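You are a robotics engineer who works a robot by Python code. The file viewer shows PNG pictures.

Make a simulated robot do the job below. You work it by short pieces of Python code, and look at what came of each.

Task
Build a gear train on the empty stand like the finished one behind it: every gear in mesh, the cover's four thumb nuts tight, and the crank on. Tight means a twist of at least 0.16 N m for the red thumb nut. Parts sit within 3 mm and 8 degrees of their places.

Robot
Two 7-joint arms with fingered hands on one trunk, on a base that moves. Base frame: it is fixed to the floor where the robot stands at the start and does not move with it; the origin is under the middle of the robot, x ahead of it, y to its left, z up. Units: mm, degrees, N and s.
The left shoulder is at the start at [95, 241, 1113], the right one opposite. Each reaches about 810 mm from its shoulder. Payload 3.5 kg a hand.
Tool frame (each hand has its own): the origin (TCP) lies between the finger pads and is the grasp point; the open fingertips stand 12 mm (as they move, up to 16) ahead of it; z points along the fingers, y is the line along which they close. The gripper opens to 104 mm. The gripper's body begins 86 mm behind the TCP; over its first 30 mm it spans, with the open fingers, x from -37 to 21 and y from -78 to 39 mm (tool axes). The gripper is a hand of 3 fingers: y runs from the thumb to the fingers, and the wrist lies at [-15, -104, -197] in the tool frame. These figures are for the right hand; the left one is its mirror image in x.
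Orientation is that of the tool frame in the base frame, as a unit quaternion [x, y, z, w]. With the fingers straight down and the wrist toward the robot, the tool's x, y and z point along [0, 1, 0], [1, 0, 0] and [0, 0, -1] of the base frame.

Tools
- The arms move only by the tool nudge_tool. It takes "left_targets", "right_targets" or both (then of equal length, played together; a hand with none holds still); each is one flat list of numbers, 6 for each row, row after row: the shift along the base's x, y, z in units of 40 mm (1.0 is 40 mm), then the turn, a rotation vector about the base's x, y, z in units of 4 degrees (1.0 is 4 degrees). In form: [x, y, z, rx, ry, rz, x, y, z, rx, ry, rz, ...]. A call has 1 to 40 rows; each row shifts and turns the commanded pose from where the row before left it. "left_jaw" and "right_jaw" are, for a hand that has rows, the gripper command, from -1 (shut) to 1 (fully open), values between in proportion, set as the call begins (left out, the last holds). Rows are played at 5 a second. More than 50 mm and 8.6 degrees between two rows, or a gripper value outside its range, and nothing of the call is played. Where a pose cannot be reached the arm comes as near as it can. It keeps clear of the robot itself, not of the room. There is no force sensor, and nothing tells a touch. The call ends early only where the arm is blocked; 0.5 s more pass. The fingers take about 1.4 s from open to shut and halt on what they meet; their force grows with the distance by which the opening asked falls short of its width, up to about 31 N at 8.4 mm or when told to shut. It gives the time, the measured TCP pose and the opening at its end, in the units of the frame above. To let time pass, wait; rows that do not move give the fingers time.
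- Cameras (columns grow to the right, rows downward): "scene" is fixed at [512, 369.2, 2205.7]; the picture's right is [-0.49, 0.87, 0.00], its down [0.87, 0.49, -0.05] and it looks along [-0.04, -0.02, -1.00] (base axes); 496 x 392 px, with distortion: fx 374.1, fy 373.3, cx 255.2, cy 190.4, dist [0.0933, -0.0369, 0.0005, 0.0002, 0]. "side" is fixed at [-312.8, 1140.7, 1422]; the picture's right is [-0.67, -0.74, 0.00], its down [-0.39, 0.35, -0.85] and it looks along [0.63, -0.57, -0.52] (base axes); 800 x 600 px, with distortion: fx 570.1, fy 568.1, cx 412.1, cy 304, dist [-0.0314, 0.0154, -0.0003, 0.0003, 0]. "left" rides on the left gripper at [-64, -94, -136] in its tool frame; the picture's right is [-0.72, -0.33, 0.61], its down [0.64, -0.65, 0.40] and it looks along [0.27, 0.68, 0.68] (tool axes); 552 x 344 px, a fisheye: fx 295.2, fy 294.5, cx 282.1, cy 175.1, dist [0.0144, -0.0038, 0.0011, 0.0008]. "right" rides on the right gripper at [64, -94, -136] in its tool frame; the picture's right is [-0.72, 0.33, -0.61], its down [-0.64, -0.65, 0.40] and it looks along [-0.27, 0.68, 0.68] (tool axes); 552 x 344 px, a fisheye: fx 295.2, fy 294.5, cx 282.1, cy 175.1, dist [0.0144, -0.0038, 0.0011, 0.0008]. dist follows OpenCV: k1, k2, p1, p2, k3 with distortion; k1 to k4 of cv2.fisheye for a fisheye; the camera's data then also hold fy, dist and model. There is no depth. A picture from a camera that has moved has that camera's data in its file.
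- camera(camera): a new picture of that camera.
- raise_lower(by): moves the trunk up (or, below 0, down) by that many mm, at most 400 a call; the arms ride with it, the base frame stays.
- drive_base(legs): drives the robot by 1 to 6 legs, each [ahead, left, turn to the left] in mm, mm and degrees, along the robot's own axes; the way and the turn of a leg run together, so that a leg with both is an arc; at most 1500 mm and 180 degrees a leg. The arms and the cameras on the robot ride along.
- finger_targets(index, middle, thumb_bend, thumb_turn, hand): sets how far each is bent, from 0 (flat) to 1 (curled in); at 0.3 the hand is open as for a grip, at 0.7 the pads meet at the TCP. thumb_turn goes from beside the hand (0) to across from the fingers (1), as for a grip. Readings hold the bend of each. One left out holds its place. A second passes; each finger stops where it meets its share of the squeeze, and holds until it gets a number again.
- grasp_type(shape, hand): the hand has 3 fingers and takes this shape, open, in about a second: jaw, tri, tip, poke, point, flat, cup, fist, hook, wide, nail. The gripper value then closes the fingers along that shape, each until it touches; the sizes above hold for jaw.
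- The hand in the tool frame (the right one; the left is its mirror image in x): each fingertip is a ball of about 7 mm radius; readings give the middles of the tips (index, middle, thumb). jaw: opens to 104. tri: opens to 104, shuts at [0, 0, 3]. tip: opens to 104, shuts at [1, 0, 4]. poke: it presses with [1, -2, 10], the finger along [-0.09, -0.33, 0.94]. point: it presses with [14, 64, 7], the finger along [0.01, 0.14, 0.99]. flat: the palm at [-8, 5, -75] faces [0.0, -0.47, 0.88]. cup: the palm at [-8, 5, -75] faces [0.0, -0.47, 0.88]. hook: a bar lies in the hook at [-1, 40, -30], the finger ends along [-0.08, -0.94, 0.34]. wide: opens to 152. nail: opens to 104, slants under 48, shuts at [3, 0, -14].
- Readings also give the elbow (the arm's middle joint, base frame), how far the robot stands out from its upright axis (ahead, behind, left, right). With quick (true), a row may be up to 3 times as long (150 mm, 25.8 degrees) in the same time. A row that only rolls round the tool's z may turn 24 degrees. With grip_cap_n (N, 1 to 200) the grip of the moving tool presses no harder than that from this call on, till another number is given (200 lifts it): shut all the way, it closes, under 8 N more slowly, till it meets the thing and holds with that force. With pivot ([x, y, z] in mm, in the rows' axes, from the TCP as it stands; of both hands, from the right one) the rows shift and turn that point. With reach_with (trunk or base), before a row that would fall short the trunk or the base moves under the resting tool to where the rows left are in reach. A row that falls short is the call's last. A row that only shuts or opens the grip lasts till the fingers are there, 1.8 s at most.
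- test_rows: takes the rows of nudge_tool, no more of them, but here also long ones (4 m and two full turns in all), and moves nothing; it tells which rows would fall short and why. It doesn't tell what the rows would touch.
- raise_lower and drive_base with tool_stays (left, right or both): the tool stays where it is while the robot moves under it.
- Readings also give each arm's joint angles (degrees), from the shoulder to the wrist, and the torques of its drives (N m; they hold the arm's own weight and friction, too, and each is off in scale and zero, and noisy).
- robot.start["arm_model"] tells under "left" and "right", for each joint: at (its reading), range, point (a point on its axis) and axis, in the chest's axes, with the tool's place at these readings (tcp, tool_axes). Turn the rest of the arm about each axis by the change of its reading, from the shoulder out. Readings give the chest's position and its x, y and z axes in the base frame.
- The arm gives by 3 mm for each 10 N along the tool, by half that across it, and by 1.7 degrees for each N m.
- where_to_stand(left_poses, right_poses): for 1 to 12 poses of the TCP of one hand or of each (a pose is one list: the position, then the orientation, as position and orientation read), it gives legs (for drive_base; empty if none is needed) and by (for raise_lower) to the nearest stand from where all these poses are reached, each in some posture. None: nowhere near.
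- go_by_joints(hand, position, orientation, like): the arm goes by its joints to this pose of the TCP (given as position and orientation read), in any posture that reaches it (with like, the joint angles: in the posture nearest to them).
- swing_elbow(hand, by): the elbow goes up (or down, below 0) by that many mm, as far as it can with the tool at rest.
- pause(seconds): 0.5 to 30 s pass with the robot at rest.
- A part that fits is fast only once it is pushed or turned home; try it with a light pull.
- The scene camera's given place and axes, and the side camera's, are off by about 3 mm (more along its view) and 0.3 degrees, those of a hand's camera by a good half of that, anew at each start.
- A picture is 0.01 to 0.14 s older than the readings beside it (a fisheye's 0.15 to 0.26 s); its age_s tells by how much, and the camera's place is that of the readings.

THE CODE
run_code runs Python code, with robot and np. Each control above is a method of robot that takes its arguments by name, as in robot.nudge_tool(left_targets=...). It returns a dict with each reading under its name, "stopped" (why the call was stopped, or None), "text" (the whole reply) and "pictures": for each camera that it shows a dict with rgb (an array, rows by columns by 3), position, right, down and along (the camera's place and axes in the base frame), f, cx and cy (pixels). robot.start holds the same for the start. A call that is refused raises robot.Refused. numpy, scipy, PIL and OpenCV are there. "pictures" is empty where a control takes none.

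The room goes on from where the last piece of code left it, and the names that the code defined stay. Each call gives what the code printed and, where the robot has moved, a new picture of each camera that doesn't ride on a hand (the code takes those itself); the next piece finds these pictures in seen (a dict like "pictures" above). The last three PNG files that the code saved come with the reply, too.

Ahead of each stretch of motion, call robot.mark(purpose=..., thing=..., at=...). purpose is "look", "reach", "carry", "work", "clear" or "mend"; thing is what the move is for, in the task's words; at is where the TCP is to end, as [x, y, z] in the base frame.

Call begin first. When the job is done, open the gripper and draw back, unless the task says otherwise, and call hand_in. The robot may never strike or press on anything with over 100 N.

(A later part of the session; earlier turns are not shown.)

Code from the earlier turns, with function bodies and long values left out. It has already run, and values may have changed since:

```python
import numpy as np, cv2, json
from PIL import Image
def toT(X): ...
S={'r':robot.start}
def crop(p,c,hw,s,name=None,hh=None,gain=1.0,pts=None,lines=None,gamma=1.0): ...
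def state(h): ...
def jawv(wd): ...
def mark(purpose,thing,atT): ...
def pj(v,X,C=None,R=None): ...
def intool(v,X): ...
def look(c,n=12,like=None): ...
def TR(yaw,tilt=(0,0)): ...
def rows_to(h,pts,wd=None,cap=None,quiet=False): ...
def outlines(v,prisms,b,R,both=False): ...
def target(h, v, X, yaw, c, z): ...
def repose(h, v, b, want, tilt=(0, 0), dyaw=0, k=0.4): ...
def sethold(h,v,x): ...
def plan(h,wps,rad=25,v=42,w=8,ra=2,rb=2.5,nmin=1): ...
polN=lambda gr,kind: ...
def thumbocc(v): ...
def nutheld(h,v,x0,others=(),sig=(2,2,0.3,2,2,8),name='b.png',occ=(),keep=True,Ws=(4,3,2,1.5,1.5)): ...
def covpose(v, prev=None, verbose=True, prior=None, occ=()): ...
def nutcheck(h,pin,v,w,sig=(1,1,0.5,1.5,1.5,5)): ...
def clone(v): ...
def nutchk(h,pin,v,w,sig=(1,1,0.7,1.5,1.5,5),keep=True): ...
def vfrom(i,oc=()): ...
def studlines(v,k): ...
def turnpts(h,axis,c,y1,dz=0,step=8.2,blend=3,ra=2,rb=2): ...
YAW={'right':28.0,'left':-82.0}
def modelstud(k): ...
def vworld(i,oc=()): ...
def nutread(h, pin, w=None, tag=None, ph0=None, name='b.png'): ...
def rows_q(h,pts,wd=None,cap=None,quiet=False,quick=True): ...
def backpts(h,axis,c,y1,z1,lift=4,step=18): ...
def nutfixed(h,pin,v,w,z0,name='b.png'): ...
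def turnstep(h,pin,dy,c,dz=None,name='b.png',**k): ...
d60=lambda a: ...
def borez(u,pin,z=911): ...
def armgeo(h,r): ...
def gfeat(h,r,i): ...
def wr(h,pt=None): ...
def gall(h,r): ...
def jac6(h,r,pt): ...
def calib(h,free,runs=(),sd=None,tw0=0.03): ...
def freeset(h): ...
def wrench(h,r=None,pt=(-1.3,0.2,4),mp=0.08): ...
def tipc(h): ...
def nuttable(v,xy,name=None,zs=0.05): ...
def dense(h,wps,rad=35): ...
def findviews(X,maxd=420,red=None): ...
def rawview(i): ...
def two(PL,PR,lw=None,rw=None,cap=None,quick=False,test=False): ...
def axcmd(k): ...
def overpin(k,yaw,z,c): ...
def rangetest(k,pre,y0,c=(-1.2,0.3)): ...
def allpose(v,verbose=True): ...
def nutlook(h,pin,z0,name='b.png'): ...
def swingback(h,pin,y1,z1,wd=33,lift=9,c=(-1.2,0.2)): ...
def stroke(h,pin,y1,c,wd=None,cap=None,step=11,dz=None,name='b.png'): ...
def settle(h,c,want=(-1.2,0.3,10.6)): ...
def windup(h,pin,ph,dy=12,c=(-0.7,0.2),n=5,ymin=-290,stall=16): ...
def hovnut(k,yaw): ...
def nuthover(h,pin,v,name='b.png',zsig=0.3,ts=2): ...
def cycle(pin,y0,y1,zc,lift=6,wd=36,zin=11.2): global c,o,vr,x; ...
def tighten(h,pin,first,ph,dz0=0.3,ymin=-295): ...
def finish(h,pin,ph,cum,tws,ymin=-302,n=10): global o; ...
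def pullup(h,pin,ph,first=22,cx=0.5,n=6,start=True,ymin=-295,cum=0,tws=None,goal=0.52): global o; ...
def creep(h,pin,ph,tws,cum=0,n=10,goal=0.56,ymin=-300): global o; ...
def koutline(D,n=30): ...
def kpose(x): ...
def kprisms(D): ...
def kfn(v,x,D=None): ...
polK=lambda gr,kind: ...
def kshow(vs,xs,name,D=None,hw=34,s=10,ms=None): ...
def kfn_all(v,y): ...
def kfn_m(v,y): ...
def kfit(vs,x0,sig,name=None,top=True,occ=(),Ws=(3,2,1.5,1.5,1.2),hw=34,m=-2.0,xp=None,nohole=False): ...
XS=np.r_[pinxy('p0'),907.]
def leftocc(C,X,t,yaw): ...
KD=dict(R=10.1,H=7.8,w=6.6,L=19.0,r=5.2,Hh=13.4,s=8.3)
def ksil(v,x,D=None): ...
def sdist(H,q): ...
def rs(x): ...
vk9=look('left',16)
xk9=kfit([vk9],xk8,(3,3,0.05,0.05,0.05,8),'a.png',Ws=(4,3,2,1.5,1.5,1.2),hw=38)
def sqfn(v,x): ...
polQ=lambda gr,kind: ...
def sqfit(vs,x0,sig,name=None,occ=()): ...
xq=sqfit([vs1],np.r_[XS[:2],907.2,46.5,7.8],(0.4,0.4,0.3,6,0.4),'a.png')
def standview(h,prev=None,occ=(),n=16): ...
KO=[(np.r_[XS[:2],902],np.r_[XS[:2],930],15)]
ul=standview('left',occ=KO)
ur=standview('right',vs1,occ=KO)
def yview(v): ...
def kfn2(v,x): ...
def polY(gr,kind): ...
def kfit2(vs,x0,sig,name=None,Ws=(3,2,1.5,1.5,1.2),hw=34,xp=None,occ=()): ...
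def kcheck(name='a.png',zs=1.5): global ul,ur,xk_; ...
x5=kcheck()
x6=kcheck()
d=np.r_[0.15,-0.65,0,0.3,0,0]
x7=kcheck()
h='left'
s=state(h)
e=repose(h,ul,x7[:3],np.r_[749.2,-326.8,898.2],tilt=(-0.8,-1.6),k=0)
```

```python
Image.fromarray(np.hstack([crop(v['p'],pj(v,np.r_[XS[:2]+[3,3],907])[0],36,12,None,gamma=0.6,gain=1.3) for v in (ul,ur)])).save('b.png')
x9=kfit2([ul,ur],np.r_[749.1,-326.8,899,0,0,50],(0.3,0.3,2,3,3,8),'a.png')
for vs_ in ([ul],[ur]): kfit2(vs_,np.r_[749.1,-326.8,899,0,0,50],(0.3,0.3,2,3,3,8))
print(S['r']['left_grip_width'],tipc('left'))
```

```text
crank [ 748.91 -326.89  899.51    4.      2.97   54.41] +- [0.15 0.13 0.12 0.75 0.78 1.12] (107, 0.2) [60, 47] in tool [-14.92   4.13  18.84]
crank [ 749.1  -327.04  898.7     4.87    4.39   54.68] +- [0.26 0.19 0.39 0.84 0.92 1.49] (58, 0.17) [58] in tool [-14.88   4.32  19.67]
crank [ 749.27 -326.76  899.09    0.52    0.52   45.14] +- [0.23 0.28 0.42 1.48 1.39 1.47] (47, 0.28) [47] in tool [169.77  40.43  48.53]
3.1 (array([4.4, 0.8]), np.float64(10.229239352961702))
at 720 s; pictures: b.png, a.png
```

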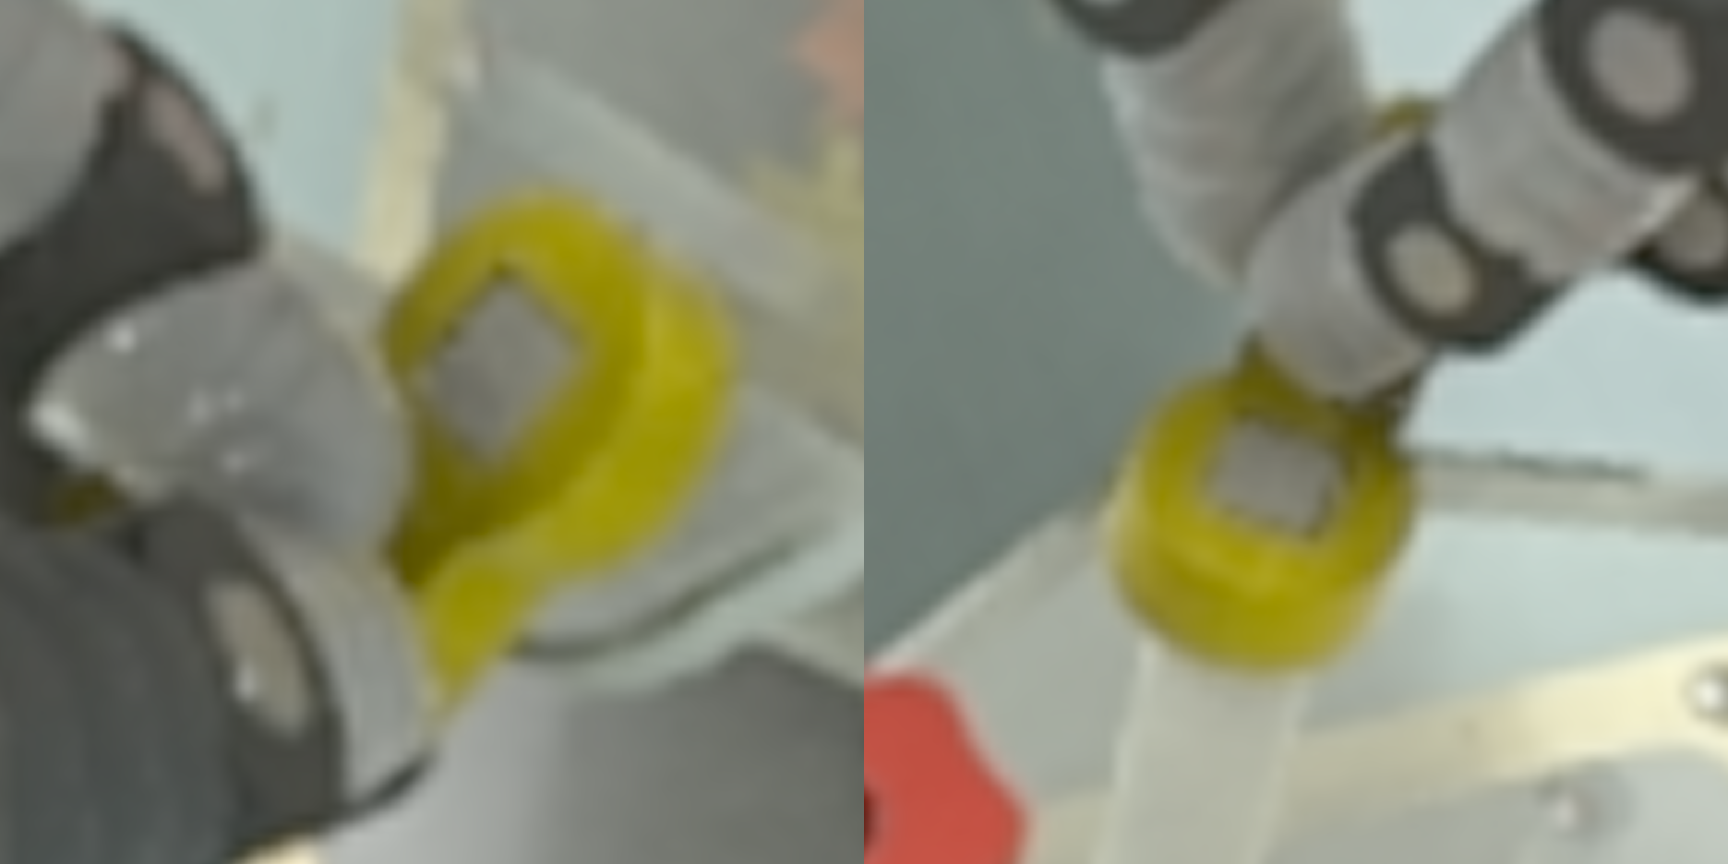

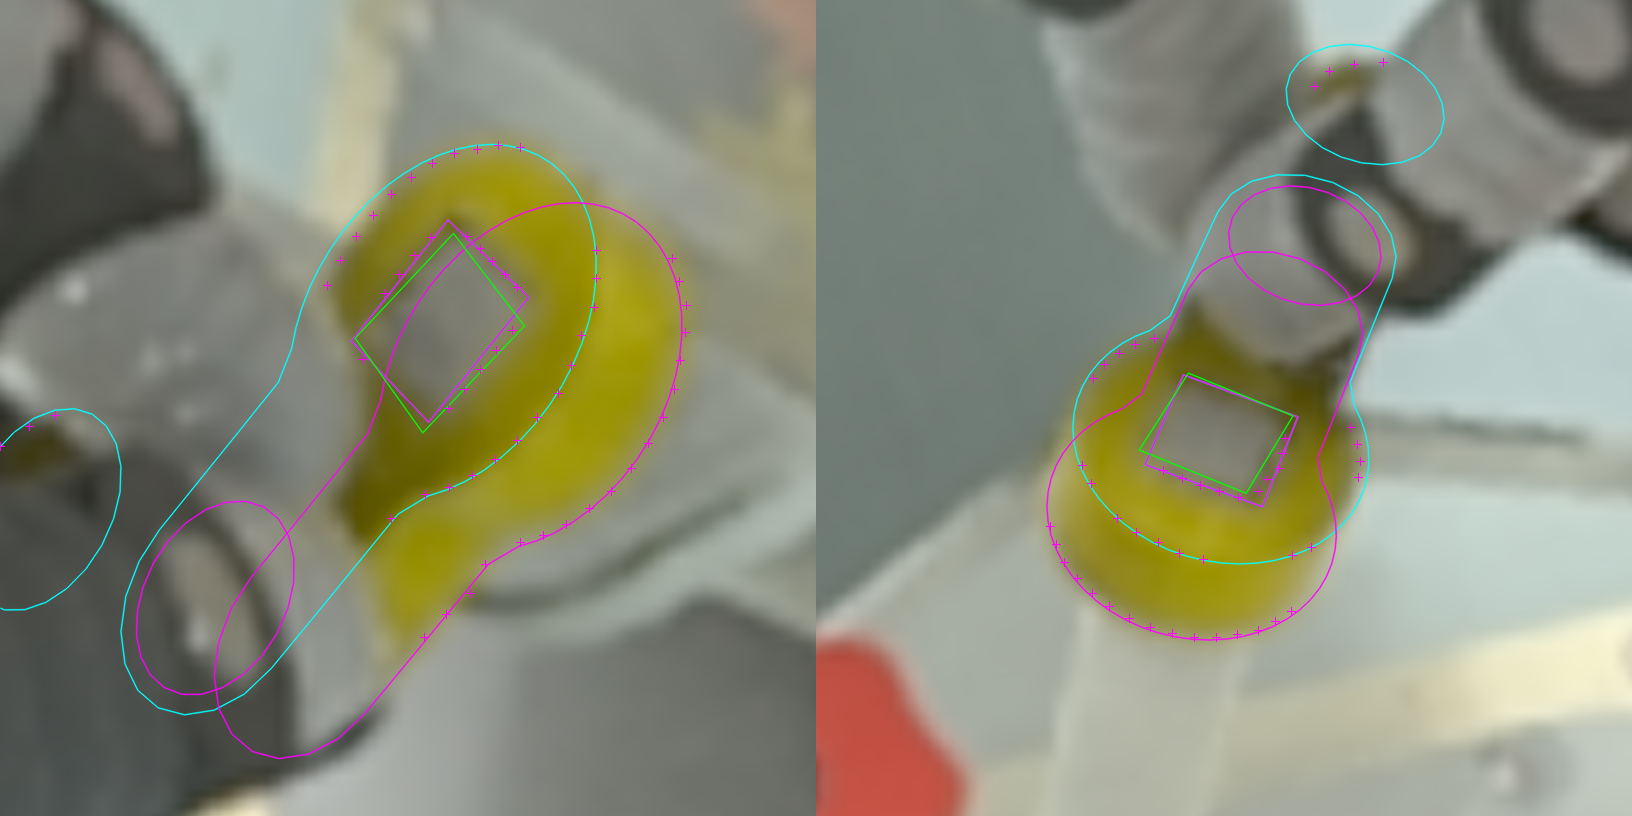

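```python
p_=look('left',8); r_=p_['p']['r']
print(r_.get('time'), toT(np.array(r_['left_position'])), toT(np.array(r_['right_position'])), r_['left_grip_width'], r_['left_fingertips'])
print(state('left'),state('right'),YAW,S['r']['time'])
Image.fromarray(np.clip(ul['p']['img'],0,255).astype(np.uint8)).resize((1104,688),Image.LANCZOS).save('a.png')
Image.fromarray(np.clip(ur['p']['img'],0,255).astype(np.uint8)).resize((1104,688),Image.LANCZOS).save('b.png')
```

```text
720.1 [ 754.4 -316.7  918.6] [ 774.1 -501.6  948. ] 3.1 [[-5.1, 4.5, 2.8], [13.2, 6.1, 2.8], [0.0, -8.4, 2.7]]
[ 755.4 -315.6  922.7  -51.2   -1.3   -3.9] [ 773. -502.  940.   22.    0.    0.] {'right': 22, 'left': np.float64(-51.217909079523054)} 720.1
at 720 s; pictures: a.png, b.png
```

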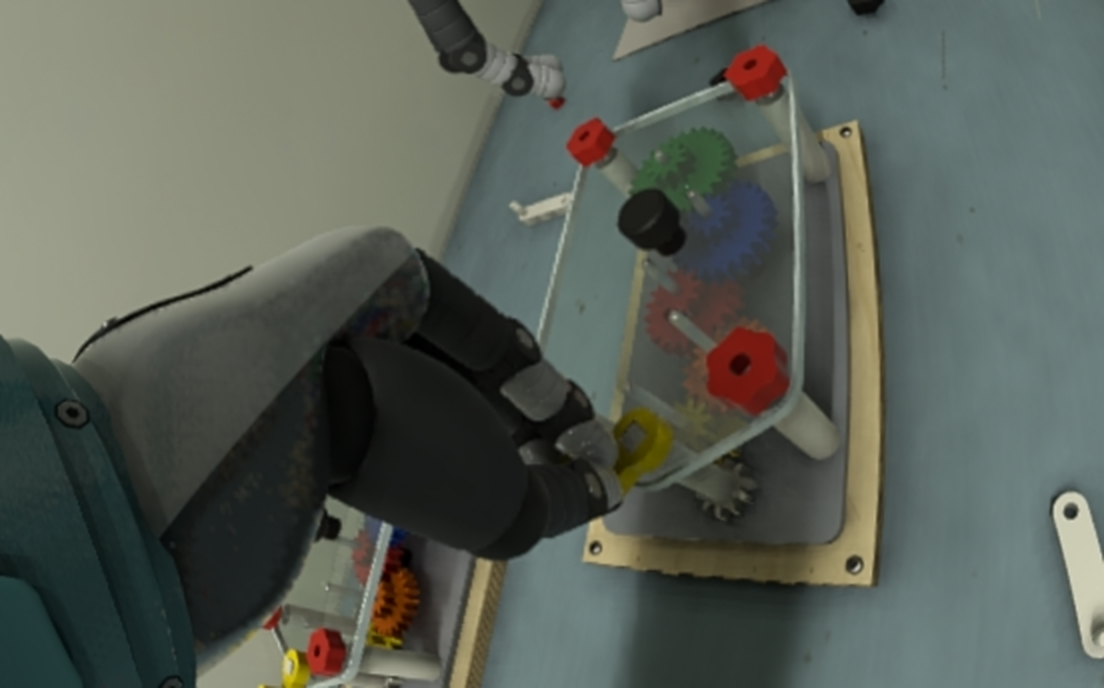

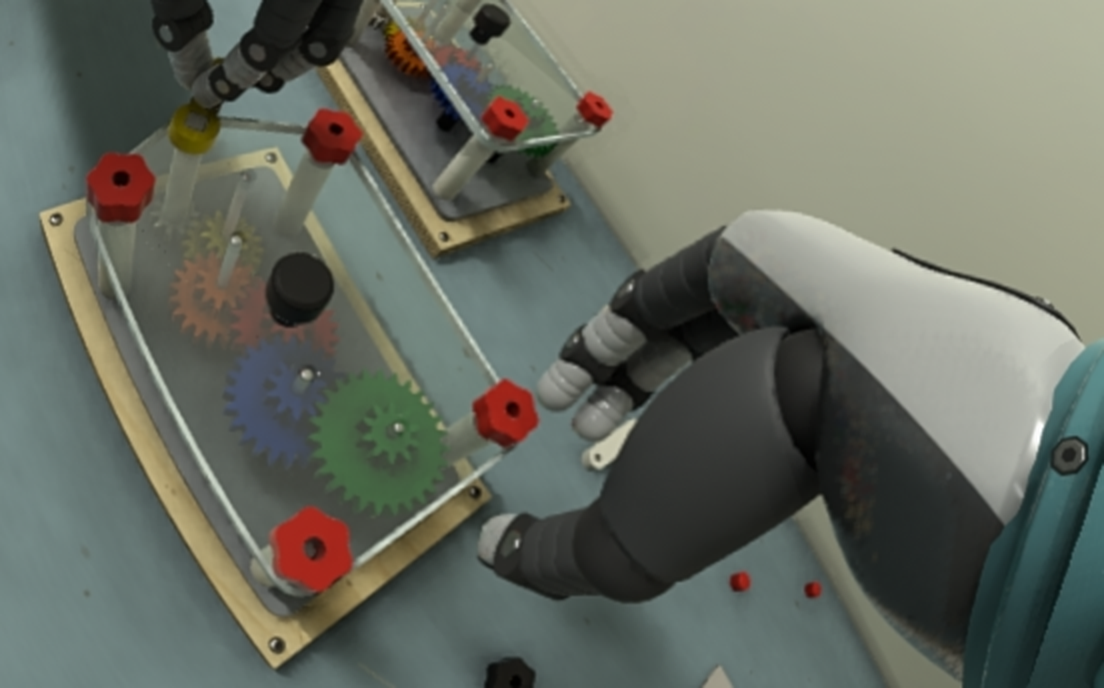

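```python
h='left'; s=state(h); s[3]=YAW[h]; e=s+np.r_[0,0,4,0,0,0]; e[4:6]=0
mark('clear','crank',e)
rows_to(h,[s,s,s+(e-s)*0.3,s+(e-s)*0.75,e],wd=30,quiet=True); wr(h); print(S['r']['left_grip_width'],S['r']['left_fingertips'])
ul=standview('left',ul,occ=KO); ur=standview('right',ur,occ=KO)
x10=kfit2([ul,ur],np.r_[749.1,-326.8,899,0,0,50],(0.5,0.5,2,3,3,8),'a.png')
for vs_ in ([ul],[ur]): kfit2(vs_,x10,(0.3,0.3,2,3,3,8),xp=np.r_[749.1,-326.8,899,0,0,50])
Image.fromarray(np.hstack([crop(v['p'],pj(v,np.r_[XS[:2]+[3,3],907])[0],36,12,None,gamma=0.6,gain=1.3) for v in (ul,ur)])).save('b.png')
```

```text
F   0.3  -0.7  -0.5  M  0.04 -0.01 twist  0.04 +- 0.07  e7 -0.05
30.5 [[-6.0, 21.3, 3.6], [10.7, 21.2, 4.5], [0.2, -23.2, 3.0]]
left all fit [ 1.31  1.71 -2.39 -0.55 -0.42 -0.06] +- [0.13 0.15 0.24] n 226 23 85 tcp [ 756.55 -314.33  922.31]
right all fit [ 1.76  2.16 -0.49  0.1  -0.02  0.02] +- [0.12 0.16 0.21] n 274 141 92 tcp [ 775.86 -499.41  947.51]
crank [ 748.7  -327.23  898.35   -3.33    3.97   47.05] +- [0.14 0.11 0.11 0.58 0.54 0.44] (146, 0.32) [80, 66] in tool [-14.2    4.98  24.  ]
crank [ 749.16 -327.26  897.57    0.05    3.24   49.47] +- [0.26 0.19 0.37 0.91 0.95 1.01] (81, 0.31) [81] in tool [-13.86   5.28  24.78]
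crank [ 749.08 -326.68  897.69   -4.02    2.47   45.82] +- [0.2  0.26 0.32 0.7  0.85 0.67] (67, 0.2) [67] in tool [170.05  40.39  49.9 ]
at 723 s; pictures: scene, side, a.png, b.png
```

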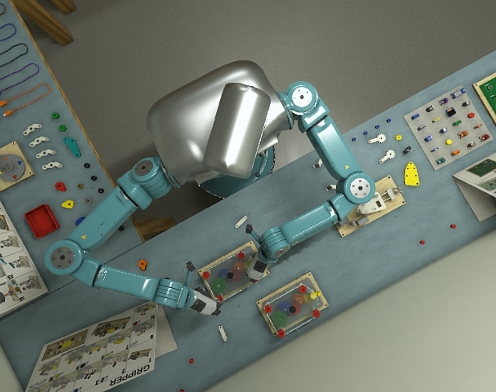

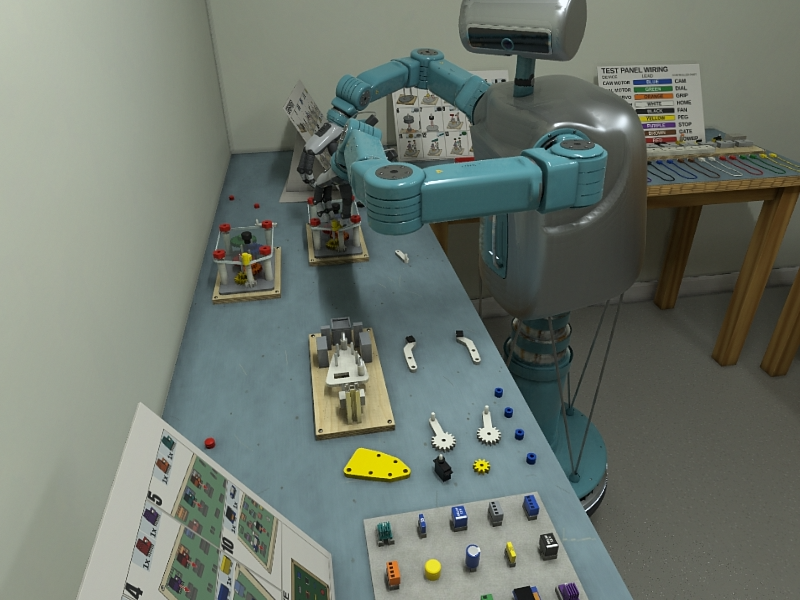

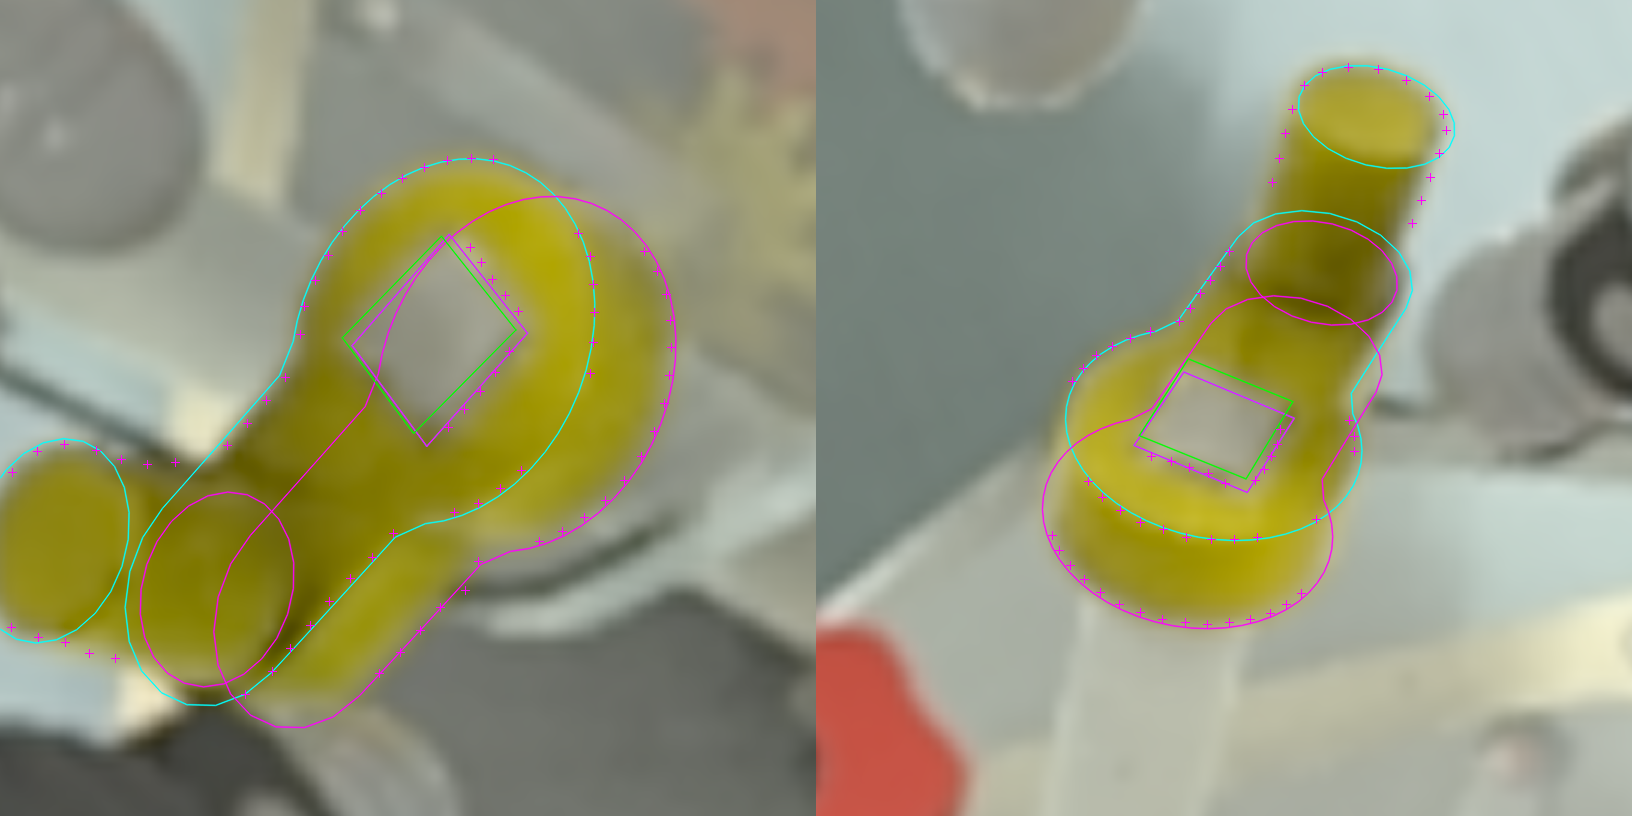

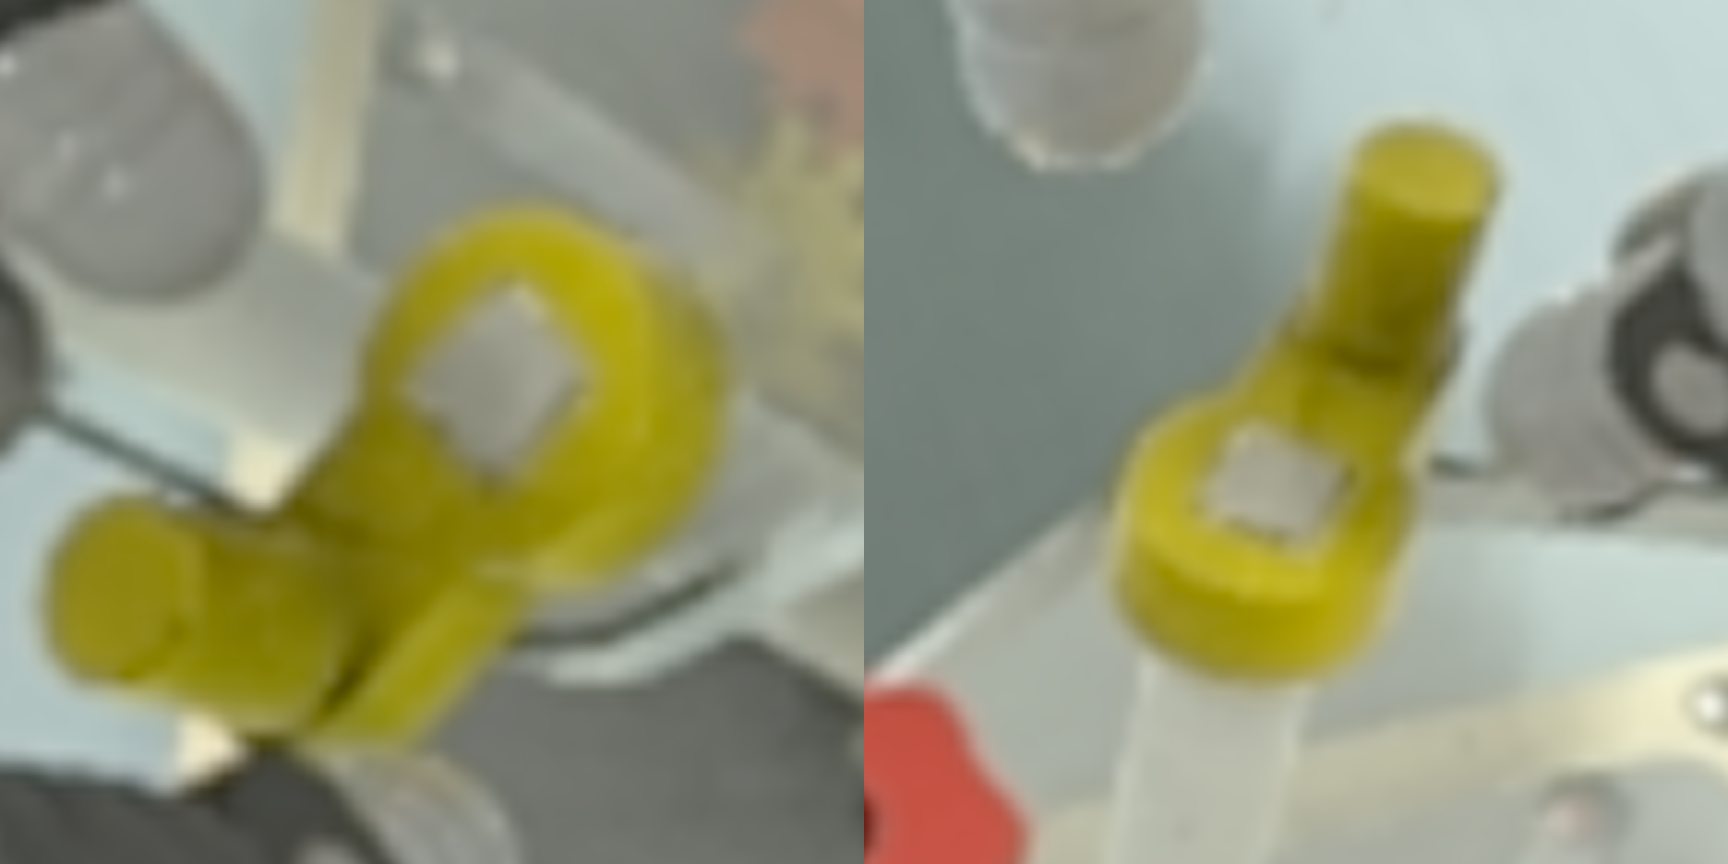

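```python
h='left'; XK0=x10.copy(); UR0=ur
print('flat reference:'); kfit2([vk9],xk9,(2,2,0.3,3,3,8))
tl=target(h,ul,xq[:3],-63,(-3,-0.3),924.5); print(tl)
mark('reach','crank',np.array(tl))
rows_to(h,plan(h,[tl],v=8,w=4,nmin=4),quiet=True); YAW[h]=-63
s=state(h); s[3]=YAW[h]
rows_to(h,[s,s+np.r_[0,0,-0.7,0,0,0],s+np.r_[0,0,-1.5,0,0,0]],wd=2,cap=24,quiet=True); wr(h); print(S['r']['left_grip_width'],S['r']['left_fingertips'])
ul=standview('left',ul,occ=KO); ur=standview('right',ur,occ=KO); print('shaft top in tool',intool(ul,xq[:3]))
def kpics(name='b.png',x=None):
    b,R=kpose(XK0 if x is None else x)
    Image.fromarray(np.hstack([crop(v['p'],pj(v,np.r_[XS[:2]+[3,3],907])[0],36,12,None,gamma=0.6,gain=1.3,lines=outlines(v,kprisms(KD),b,R)) for v in (ul,ur)])).save(name)
kpics()
```

```text
flat reference:
crank [626.71 207.27 819.74  -3.47  -1.6  -26.03] +- [0.15 0.23 0.28 0.8  0.97 1.11] (85, 0.18) [85] in tool [-15.87   3.91  23.23]
(np.float64(750.8442540114587), np.float64(-326.9058313856176), np.float64(928.9057041232439), -63, 0, 0)
   F  -0.1  -0.1   0.2  M  0.01 -0.02 twist  0.02 +- 0.07  e7 -0.01
0.0 [[-6.9, 2.1, 1.8], [8.8, -0.3, 3.4], [0.4, 2.2, 0.2]]
left all fit [ 2.34  2.28 -1.88 -0.15 -0.25 -0.02] +- [0.12 0.13 0.22] n 248 32 76 tcp [ 751.93 -325.02  923.42]
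right all fit [ 1.76  2.23 -0.41  0.1  -0.    0.02] +- [0.12 0.16 0.22] n 271 139 91 tcp [ 775.85 -499.34  947.59]
shaft top in tool [-3.3  0.2 16.1]
at 726 s; pictures: scene, side, b.png
```

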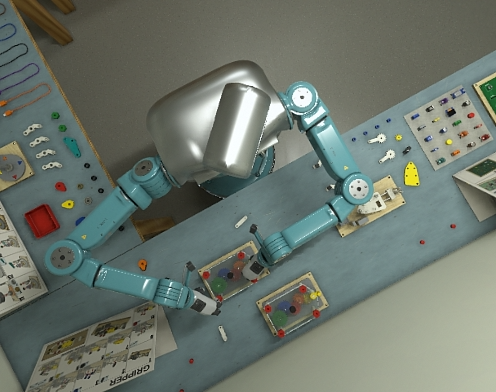

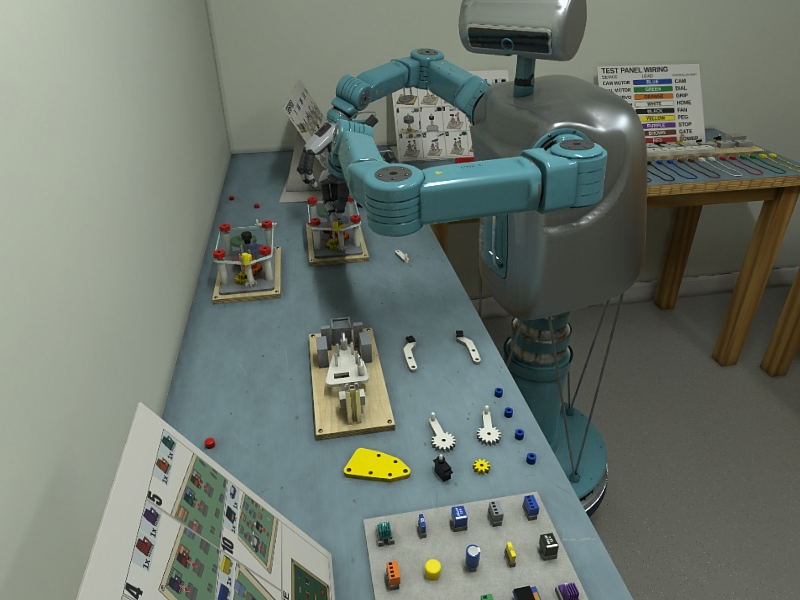

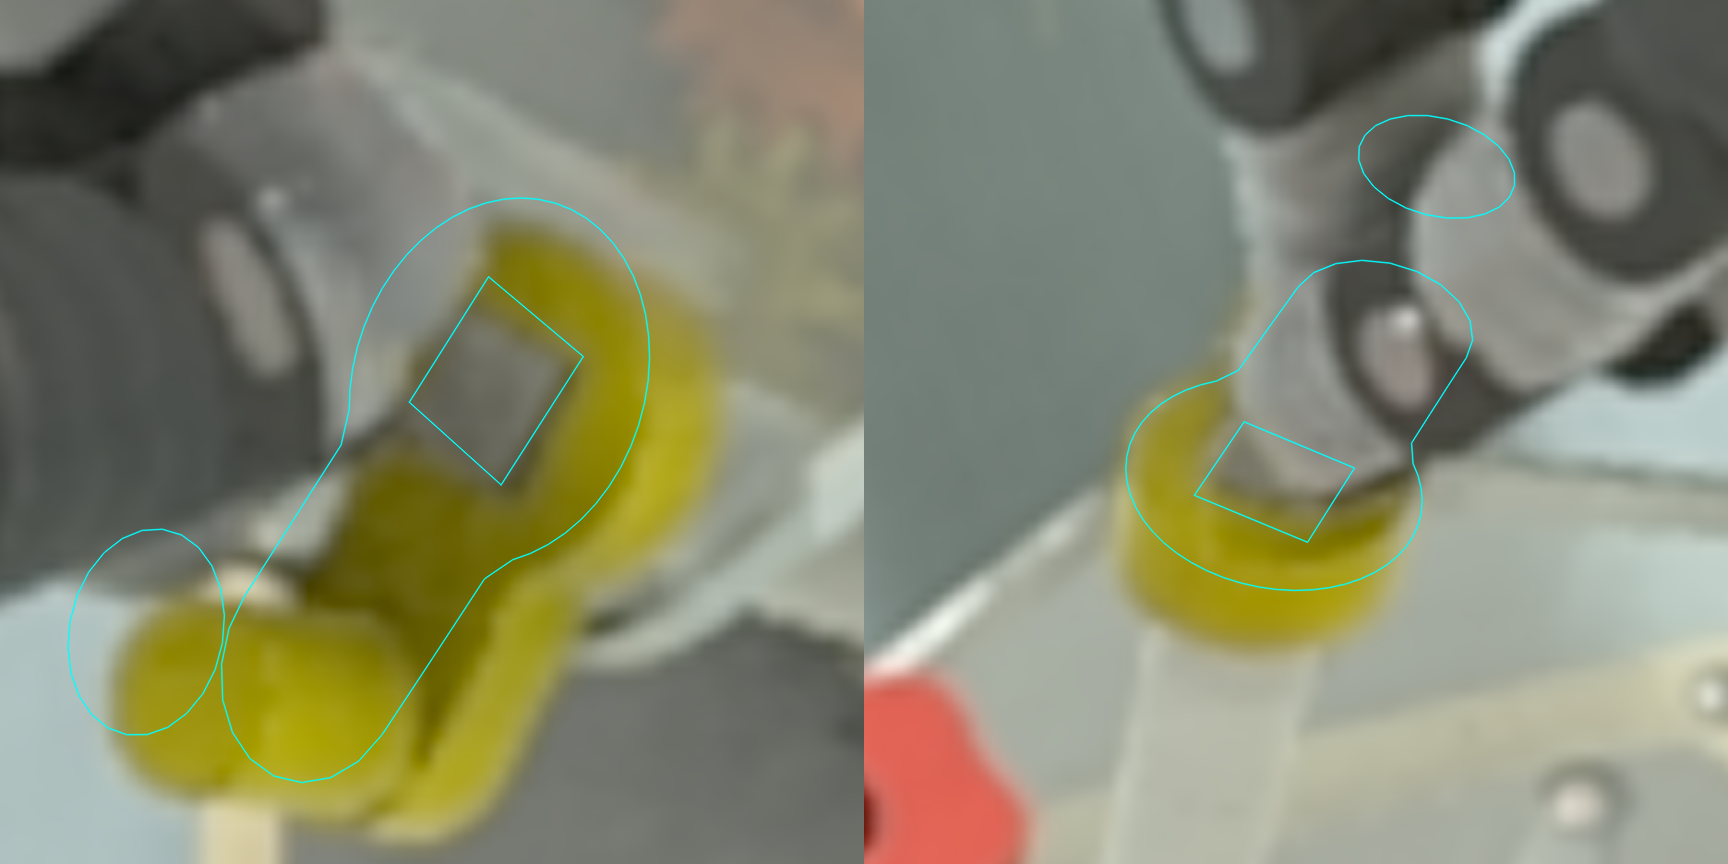

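```python
x11=kfit2([ul,ur],np.r_[749.5,-326.5,900,-8,6,56],(1.5,1.5,2,8,8,10),'a.png',Ws=(5,4,3,2,1.5,1.5,1.2),hw=38)
b,R=kpose(x11); print('handle in tool',intool(ul,b+R@[KD['L'],0,15]),'bend',S['r']['left_bend'],jawv(2))
```

```text
crank [ 749.24 -326.03  899.33   -4.96    1.27   58.05] +- [0.18 0.17 0.13 0.95 1.04 0.82] (93, 0.17) [53, 40] in tool [-2.88 -0.39 24.09]
handle in tool [ 14.3 -11.2  10.8] bend [0.72, 0.72, 0.71, 1.0] -0.9615384615384616
at 726 s; pictures: a.png
```

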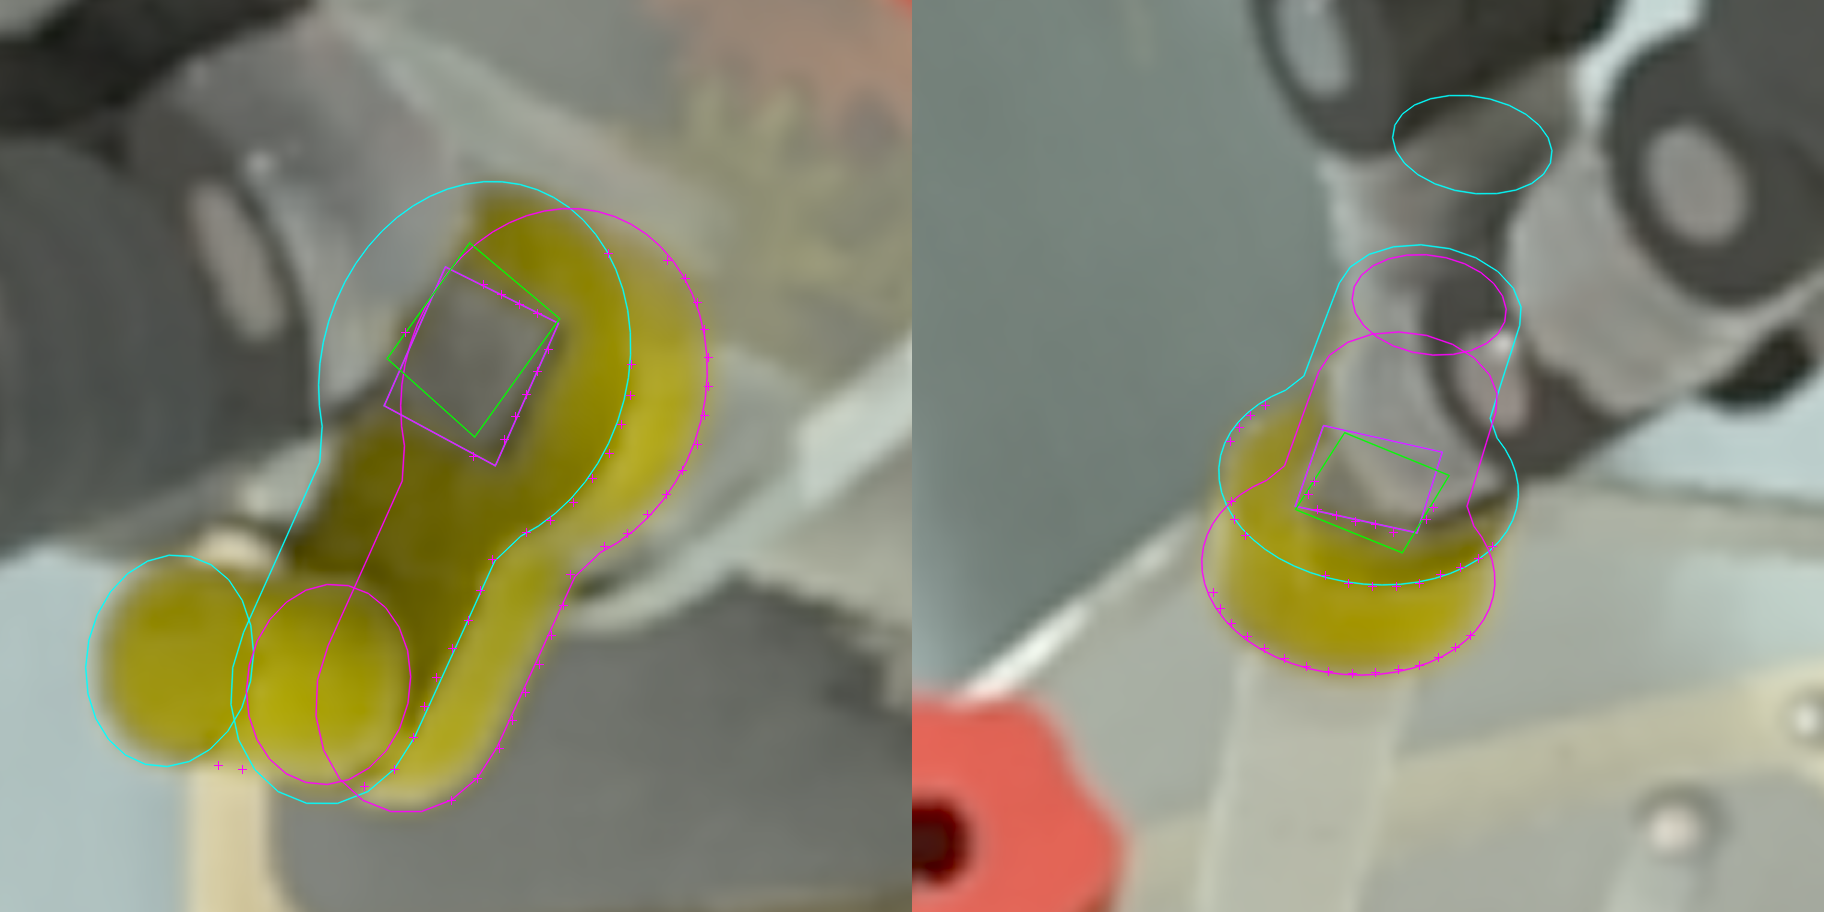

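```python
h='left'; s=state(h); s[3]=YAW[h]
mark('work','crank',s+np.r_[0,0,-7,0,0,0])
r=robot.finger_targets(index=0.69,middle=0.62,thumb_bend=0.69,thumb_turn=1.0,hand='left'); S['r']=r; print(r['left_fingertips'],r['left_bend'],r['stopped'])
ul=standview('left',ul,occ=KO); ur=standview('right',ur,occ=KO); print('shaft top in tool',intool(ul,xq[:3])); wr(h)
x12=kfit2([ul,ur],x11,(1.5,1.5,2,8,8,10),'a.png',Ws=(4,3,2,1.5,1.5,1.2),hw=38)
```

```text
[[-5.9, 7.7, 3.9], [11.0, 17.3, 4.3], [-0.2, -9.2, 3.4]] [0.69, 0.62, 0.69, 1.0] None
left all fit [ 2.41  2.36 -2.02 -0.15 -0.26 -0.02] +- [0.12 0.13 0.22] n 240 30 76 tcp [ 751.91 -325.    923.28]
right all fit [ 1.68  2.21 -0.48  0.12 -0.03  0.02] +- [0.12 0.16 0.21] n 268 130 91 tcp [ 775.78 -499.36  947.52]
shaft top in tool [-3.3  0.2 16. ]
   F   0.1  -0.1   0.0  M  0.01 -0.01 twist  0.03 +- 0.07  e7 -0.02
crank [ 749.38 -327.8   898.54   -7.87   -0.1    58.32] +- [0.14 0.12 0.13 0.65 0.56 0.45] (90, 0.19) [41, 49] in tool [-3.56  1.28 24.75]
at 727 s; pictures: scene, side, a.png
```

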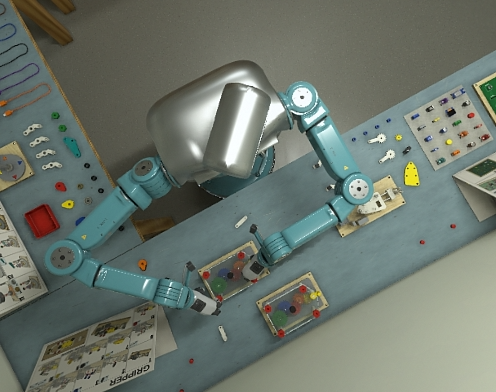

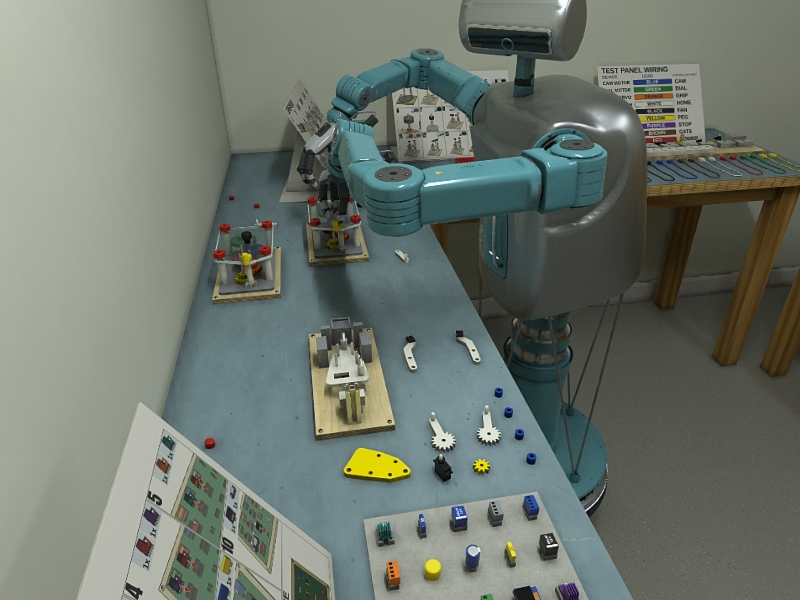

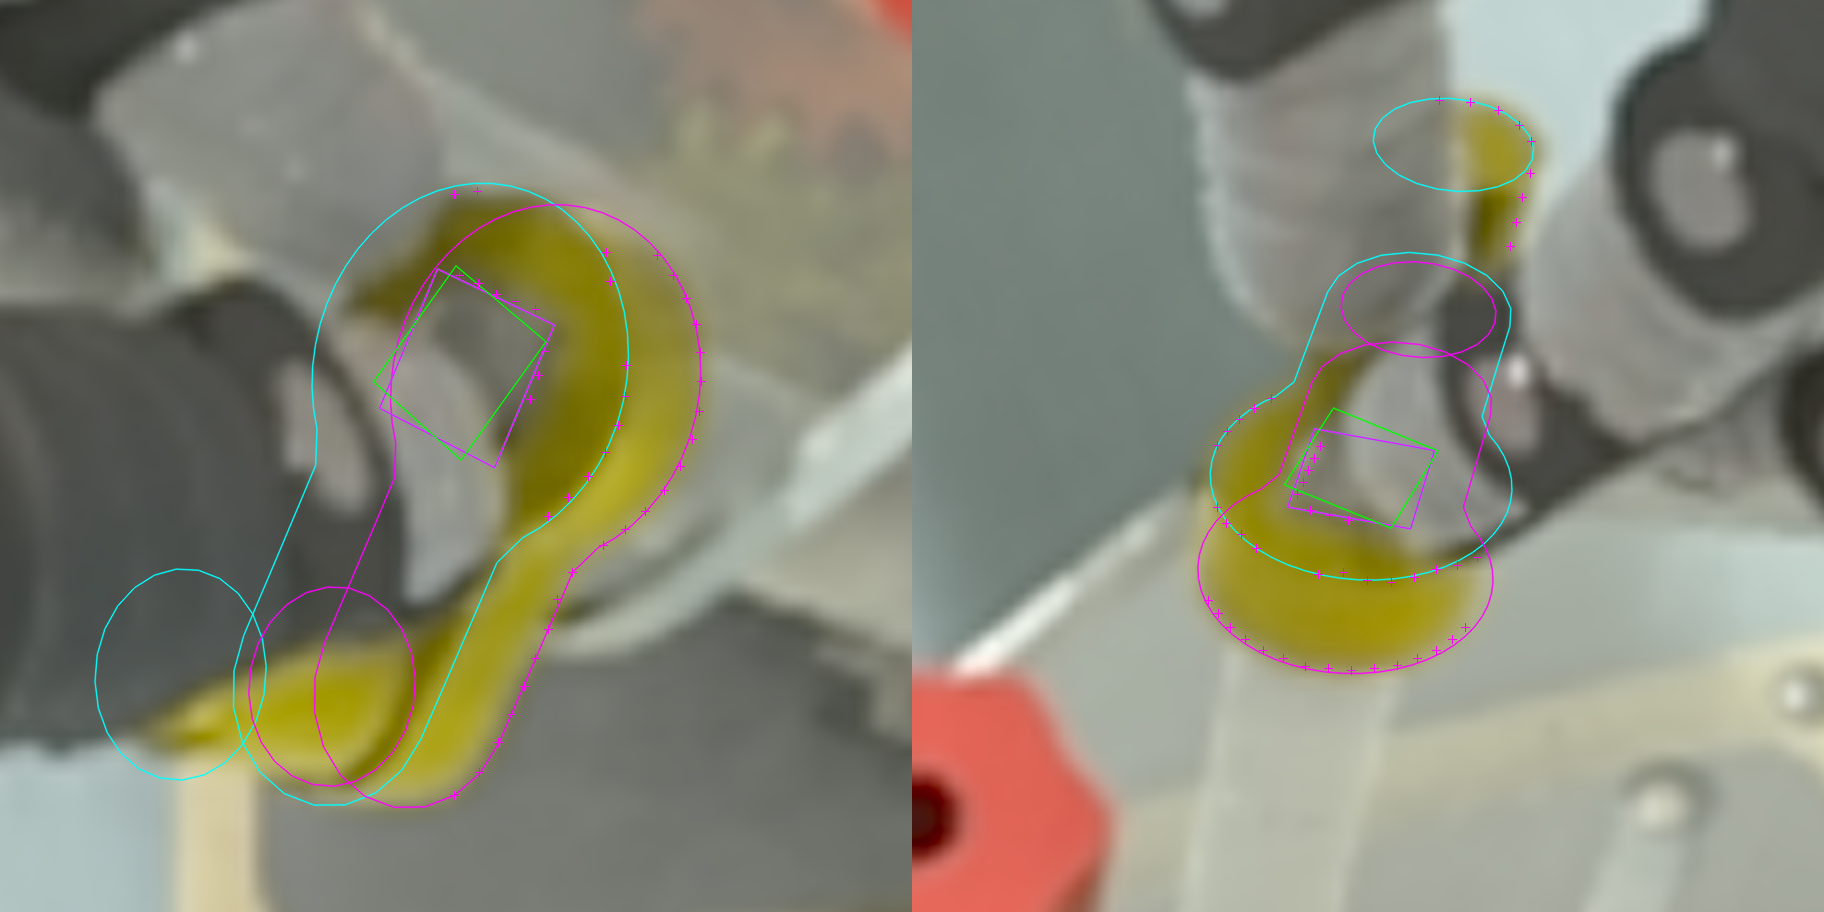

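```python
h='left'; s=state(h); s[3]=YAW[h]; d=np.r_[(TR(-63)@[0,0.6,0])[:2],0,0,0,0]
rows_to(h,[s+d+np.r_[0,0,-z_,0,0,0] for z_ in (1.5,3.2,5,6.5,7.3)],quiet=True); w_=wr(h); print(S['r']['left_fingertips'],S['r']['left_bend'])
ul=standview('left',ul,occ=KO); ur=standview('right',ur,occ=KO); print('shaft top in tool',intool(ul,xq[:3]))
x13=kfit2([ul,ur],np.r_[749.1,-326.8,898.4,0,0,58],(1.0,1.0,2,8,8,10),'a.png',Ws=(4,3,2,1.5,1.5,1.2),hw=38)
```

```text
F   0.1   1.0   2.9  M -0.01  0.01 twist -0.05 +- 0.07  e7  0.02
[[-5.9, 7.7, 3.9], [10.6, 18.2, 4.5], [-0.2, -9.2, 3.4]] [0.69, 0.62, 0.69, 1.0]
left all fit [ 1.05  2.78  1.01 -0.05 -0.15 -0.05] +- [0.11 0.12 0.22] n 242 28 73 tcp [ 752.66 -325.49  917.61]
right all fit [ 1.86  2.17 -0.56  0.11 -0.03  0.02] +- [0.12 0.17 0.22] n 263 128 91 tcp [ 775.82 -499.37  947.54]
shaft top in tool [-3.7 -0.5 10.3]
crank [ 749.3  -327.69  898.23   -4.98    3.03   58.29] +- [0.18 0.16 0.18 0.91 0.76 0.68] (70, 0.22) [32, 38] in tool [-4.01  0.37 19.38]
at 728 s; pictures: scene, side, a.png
```

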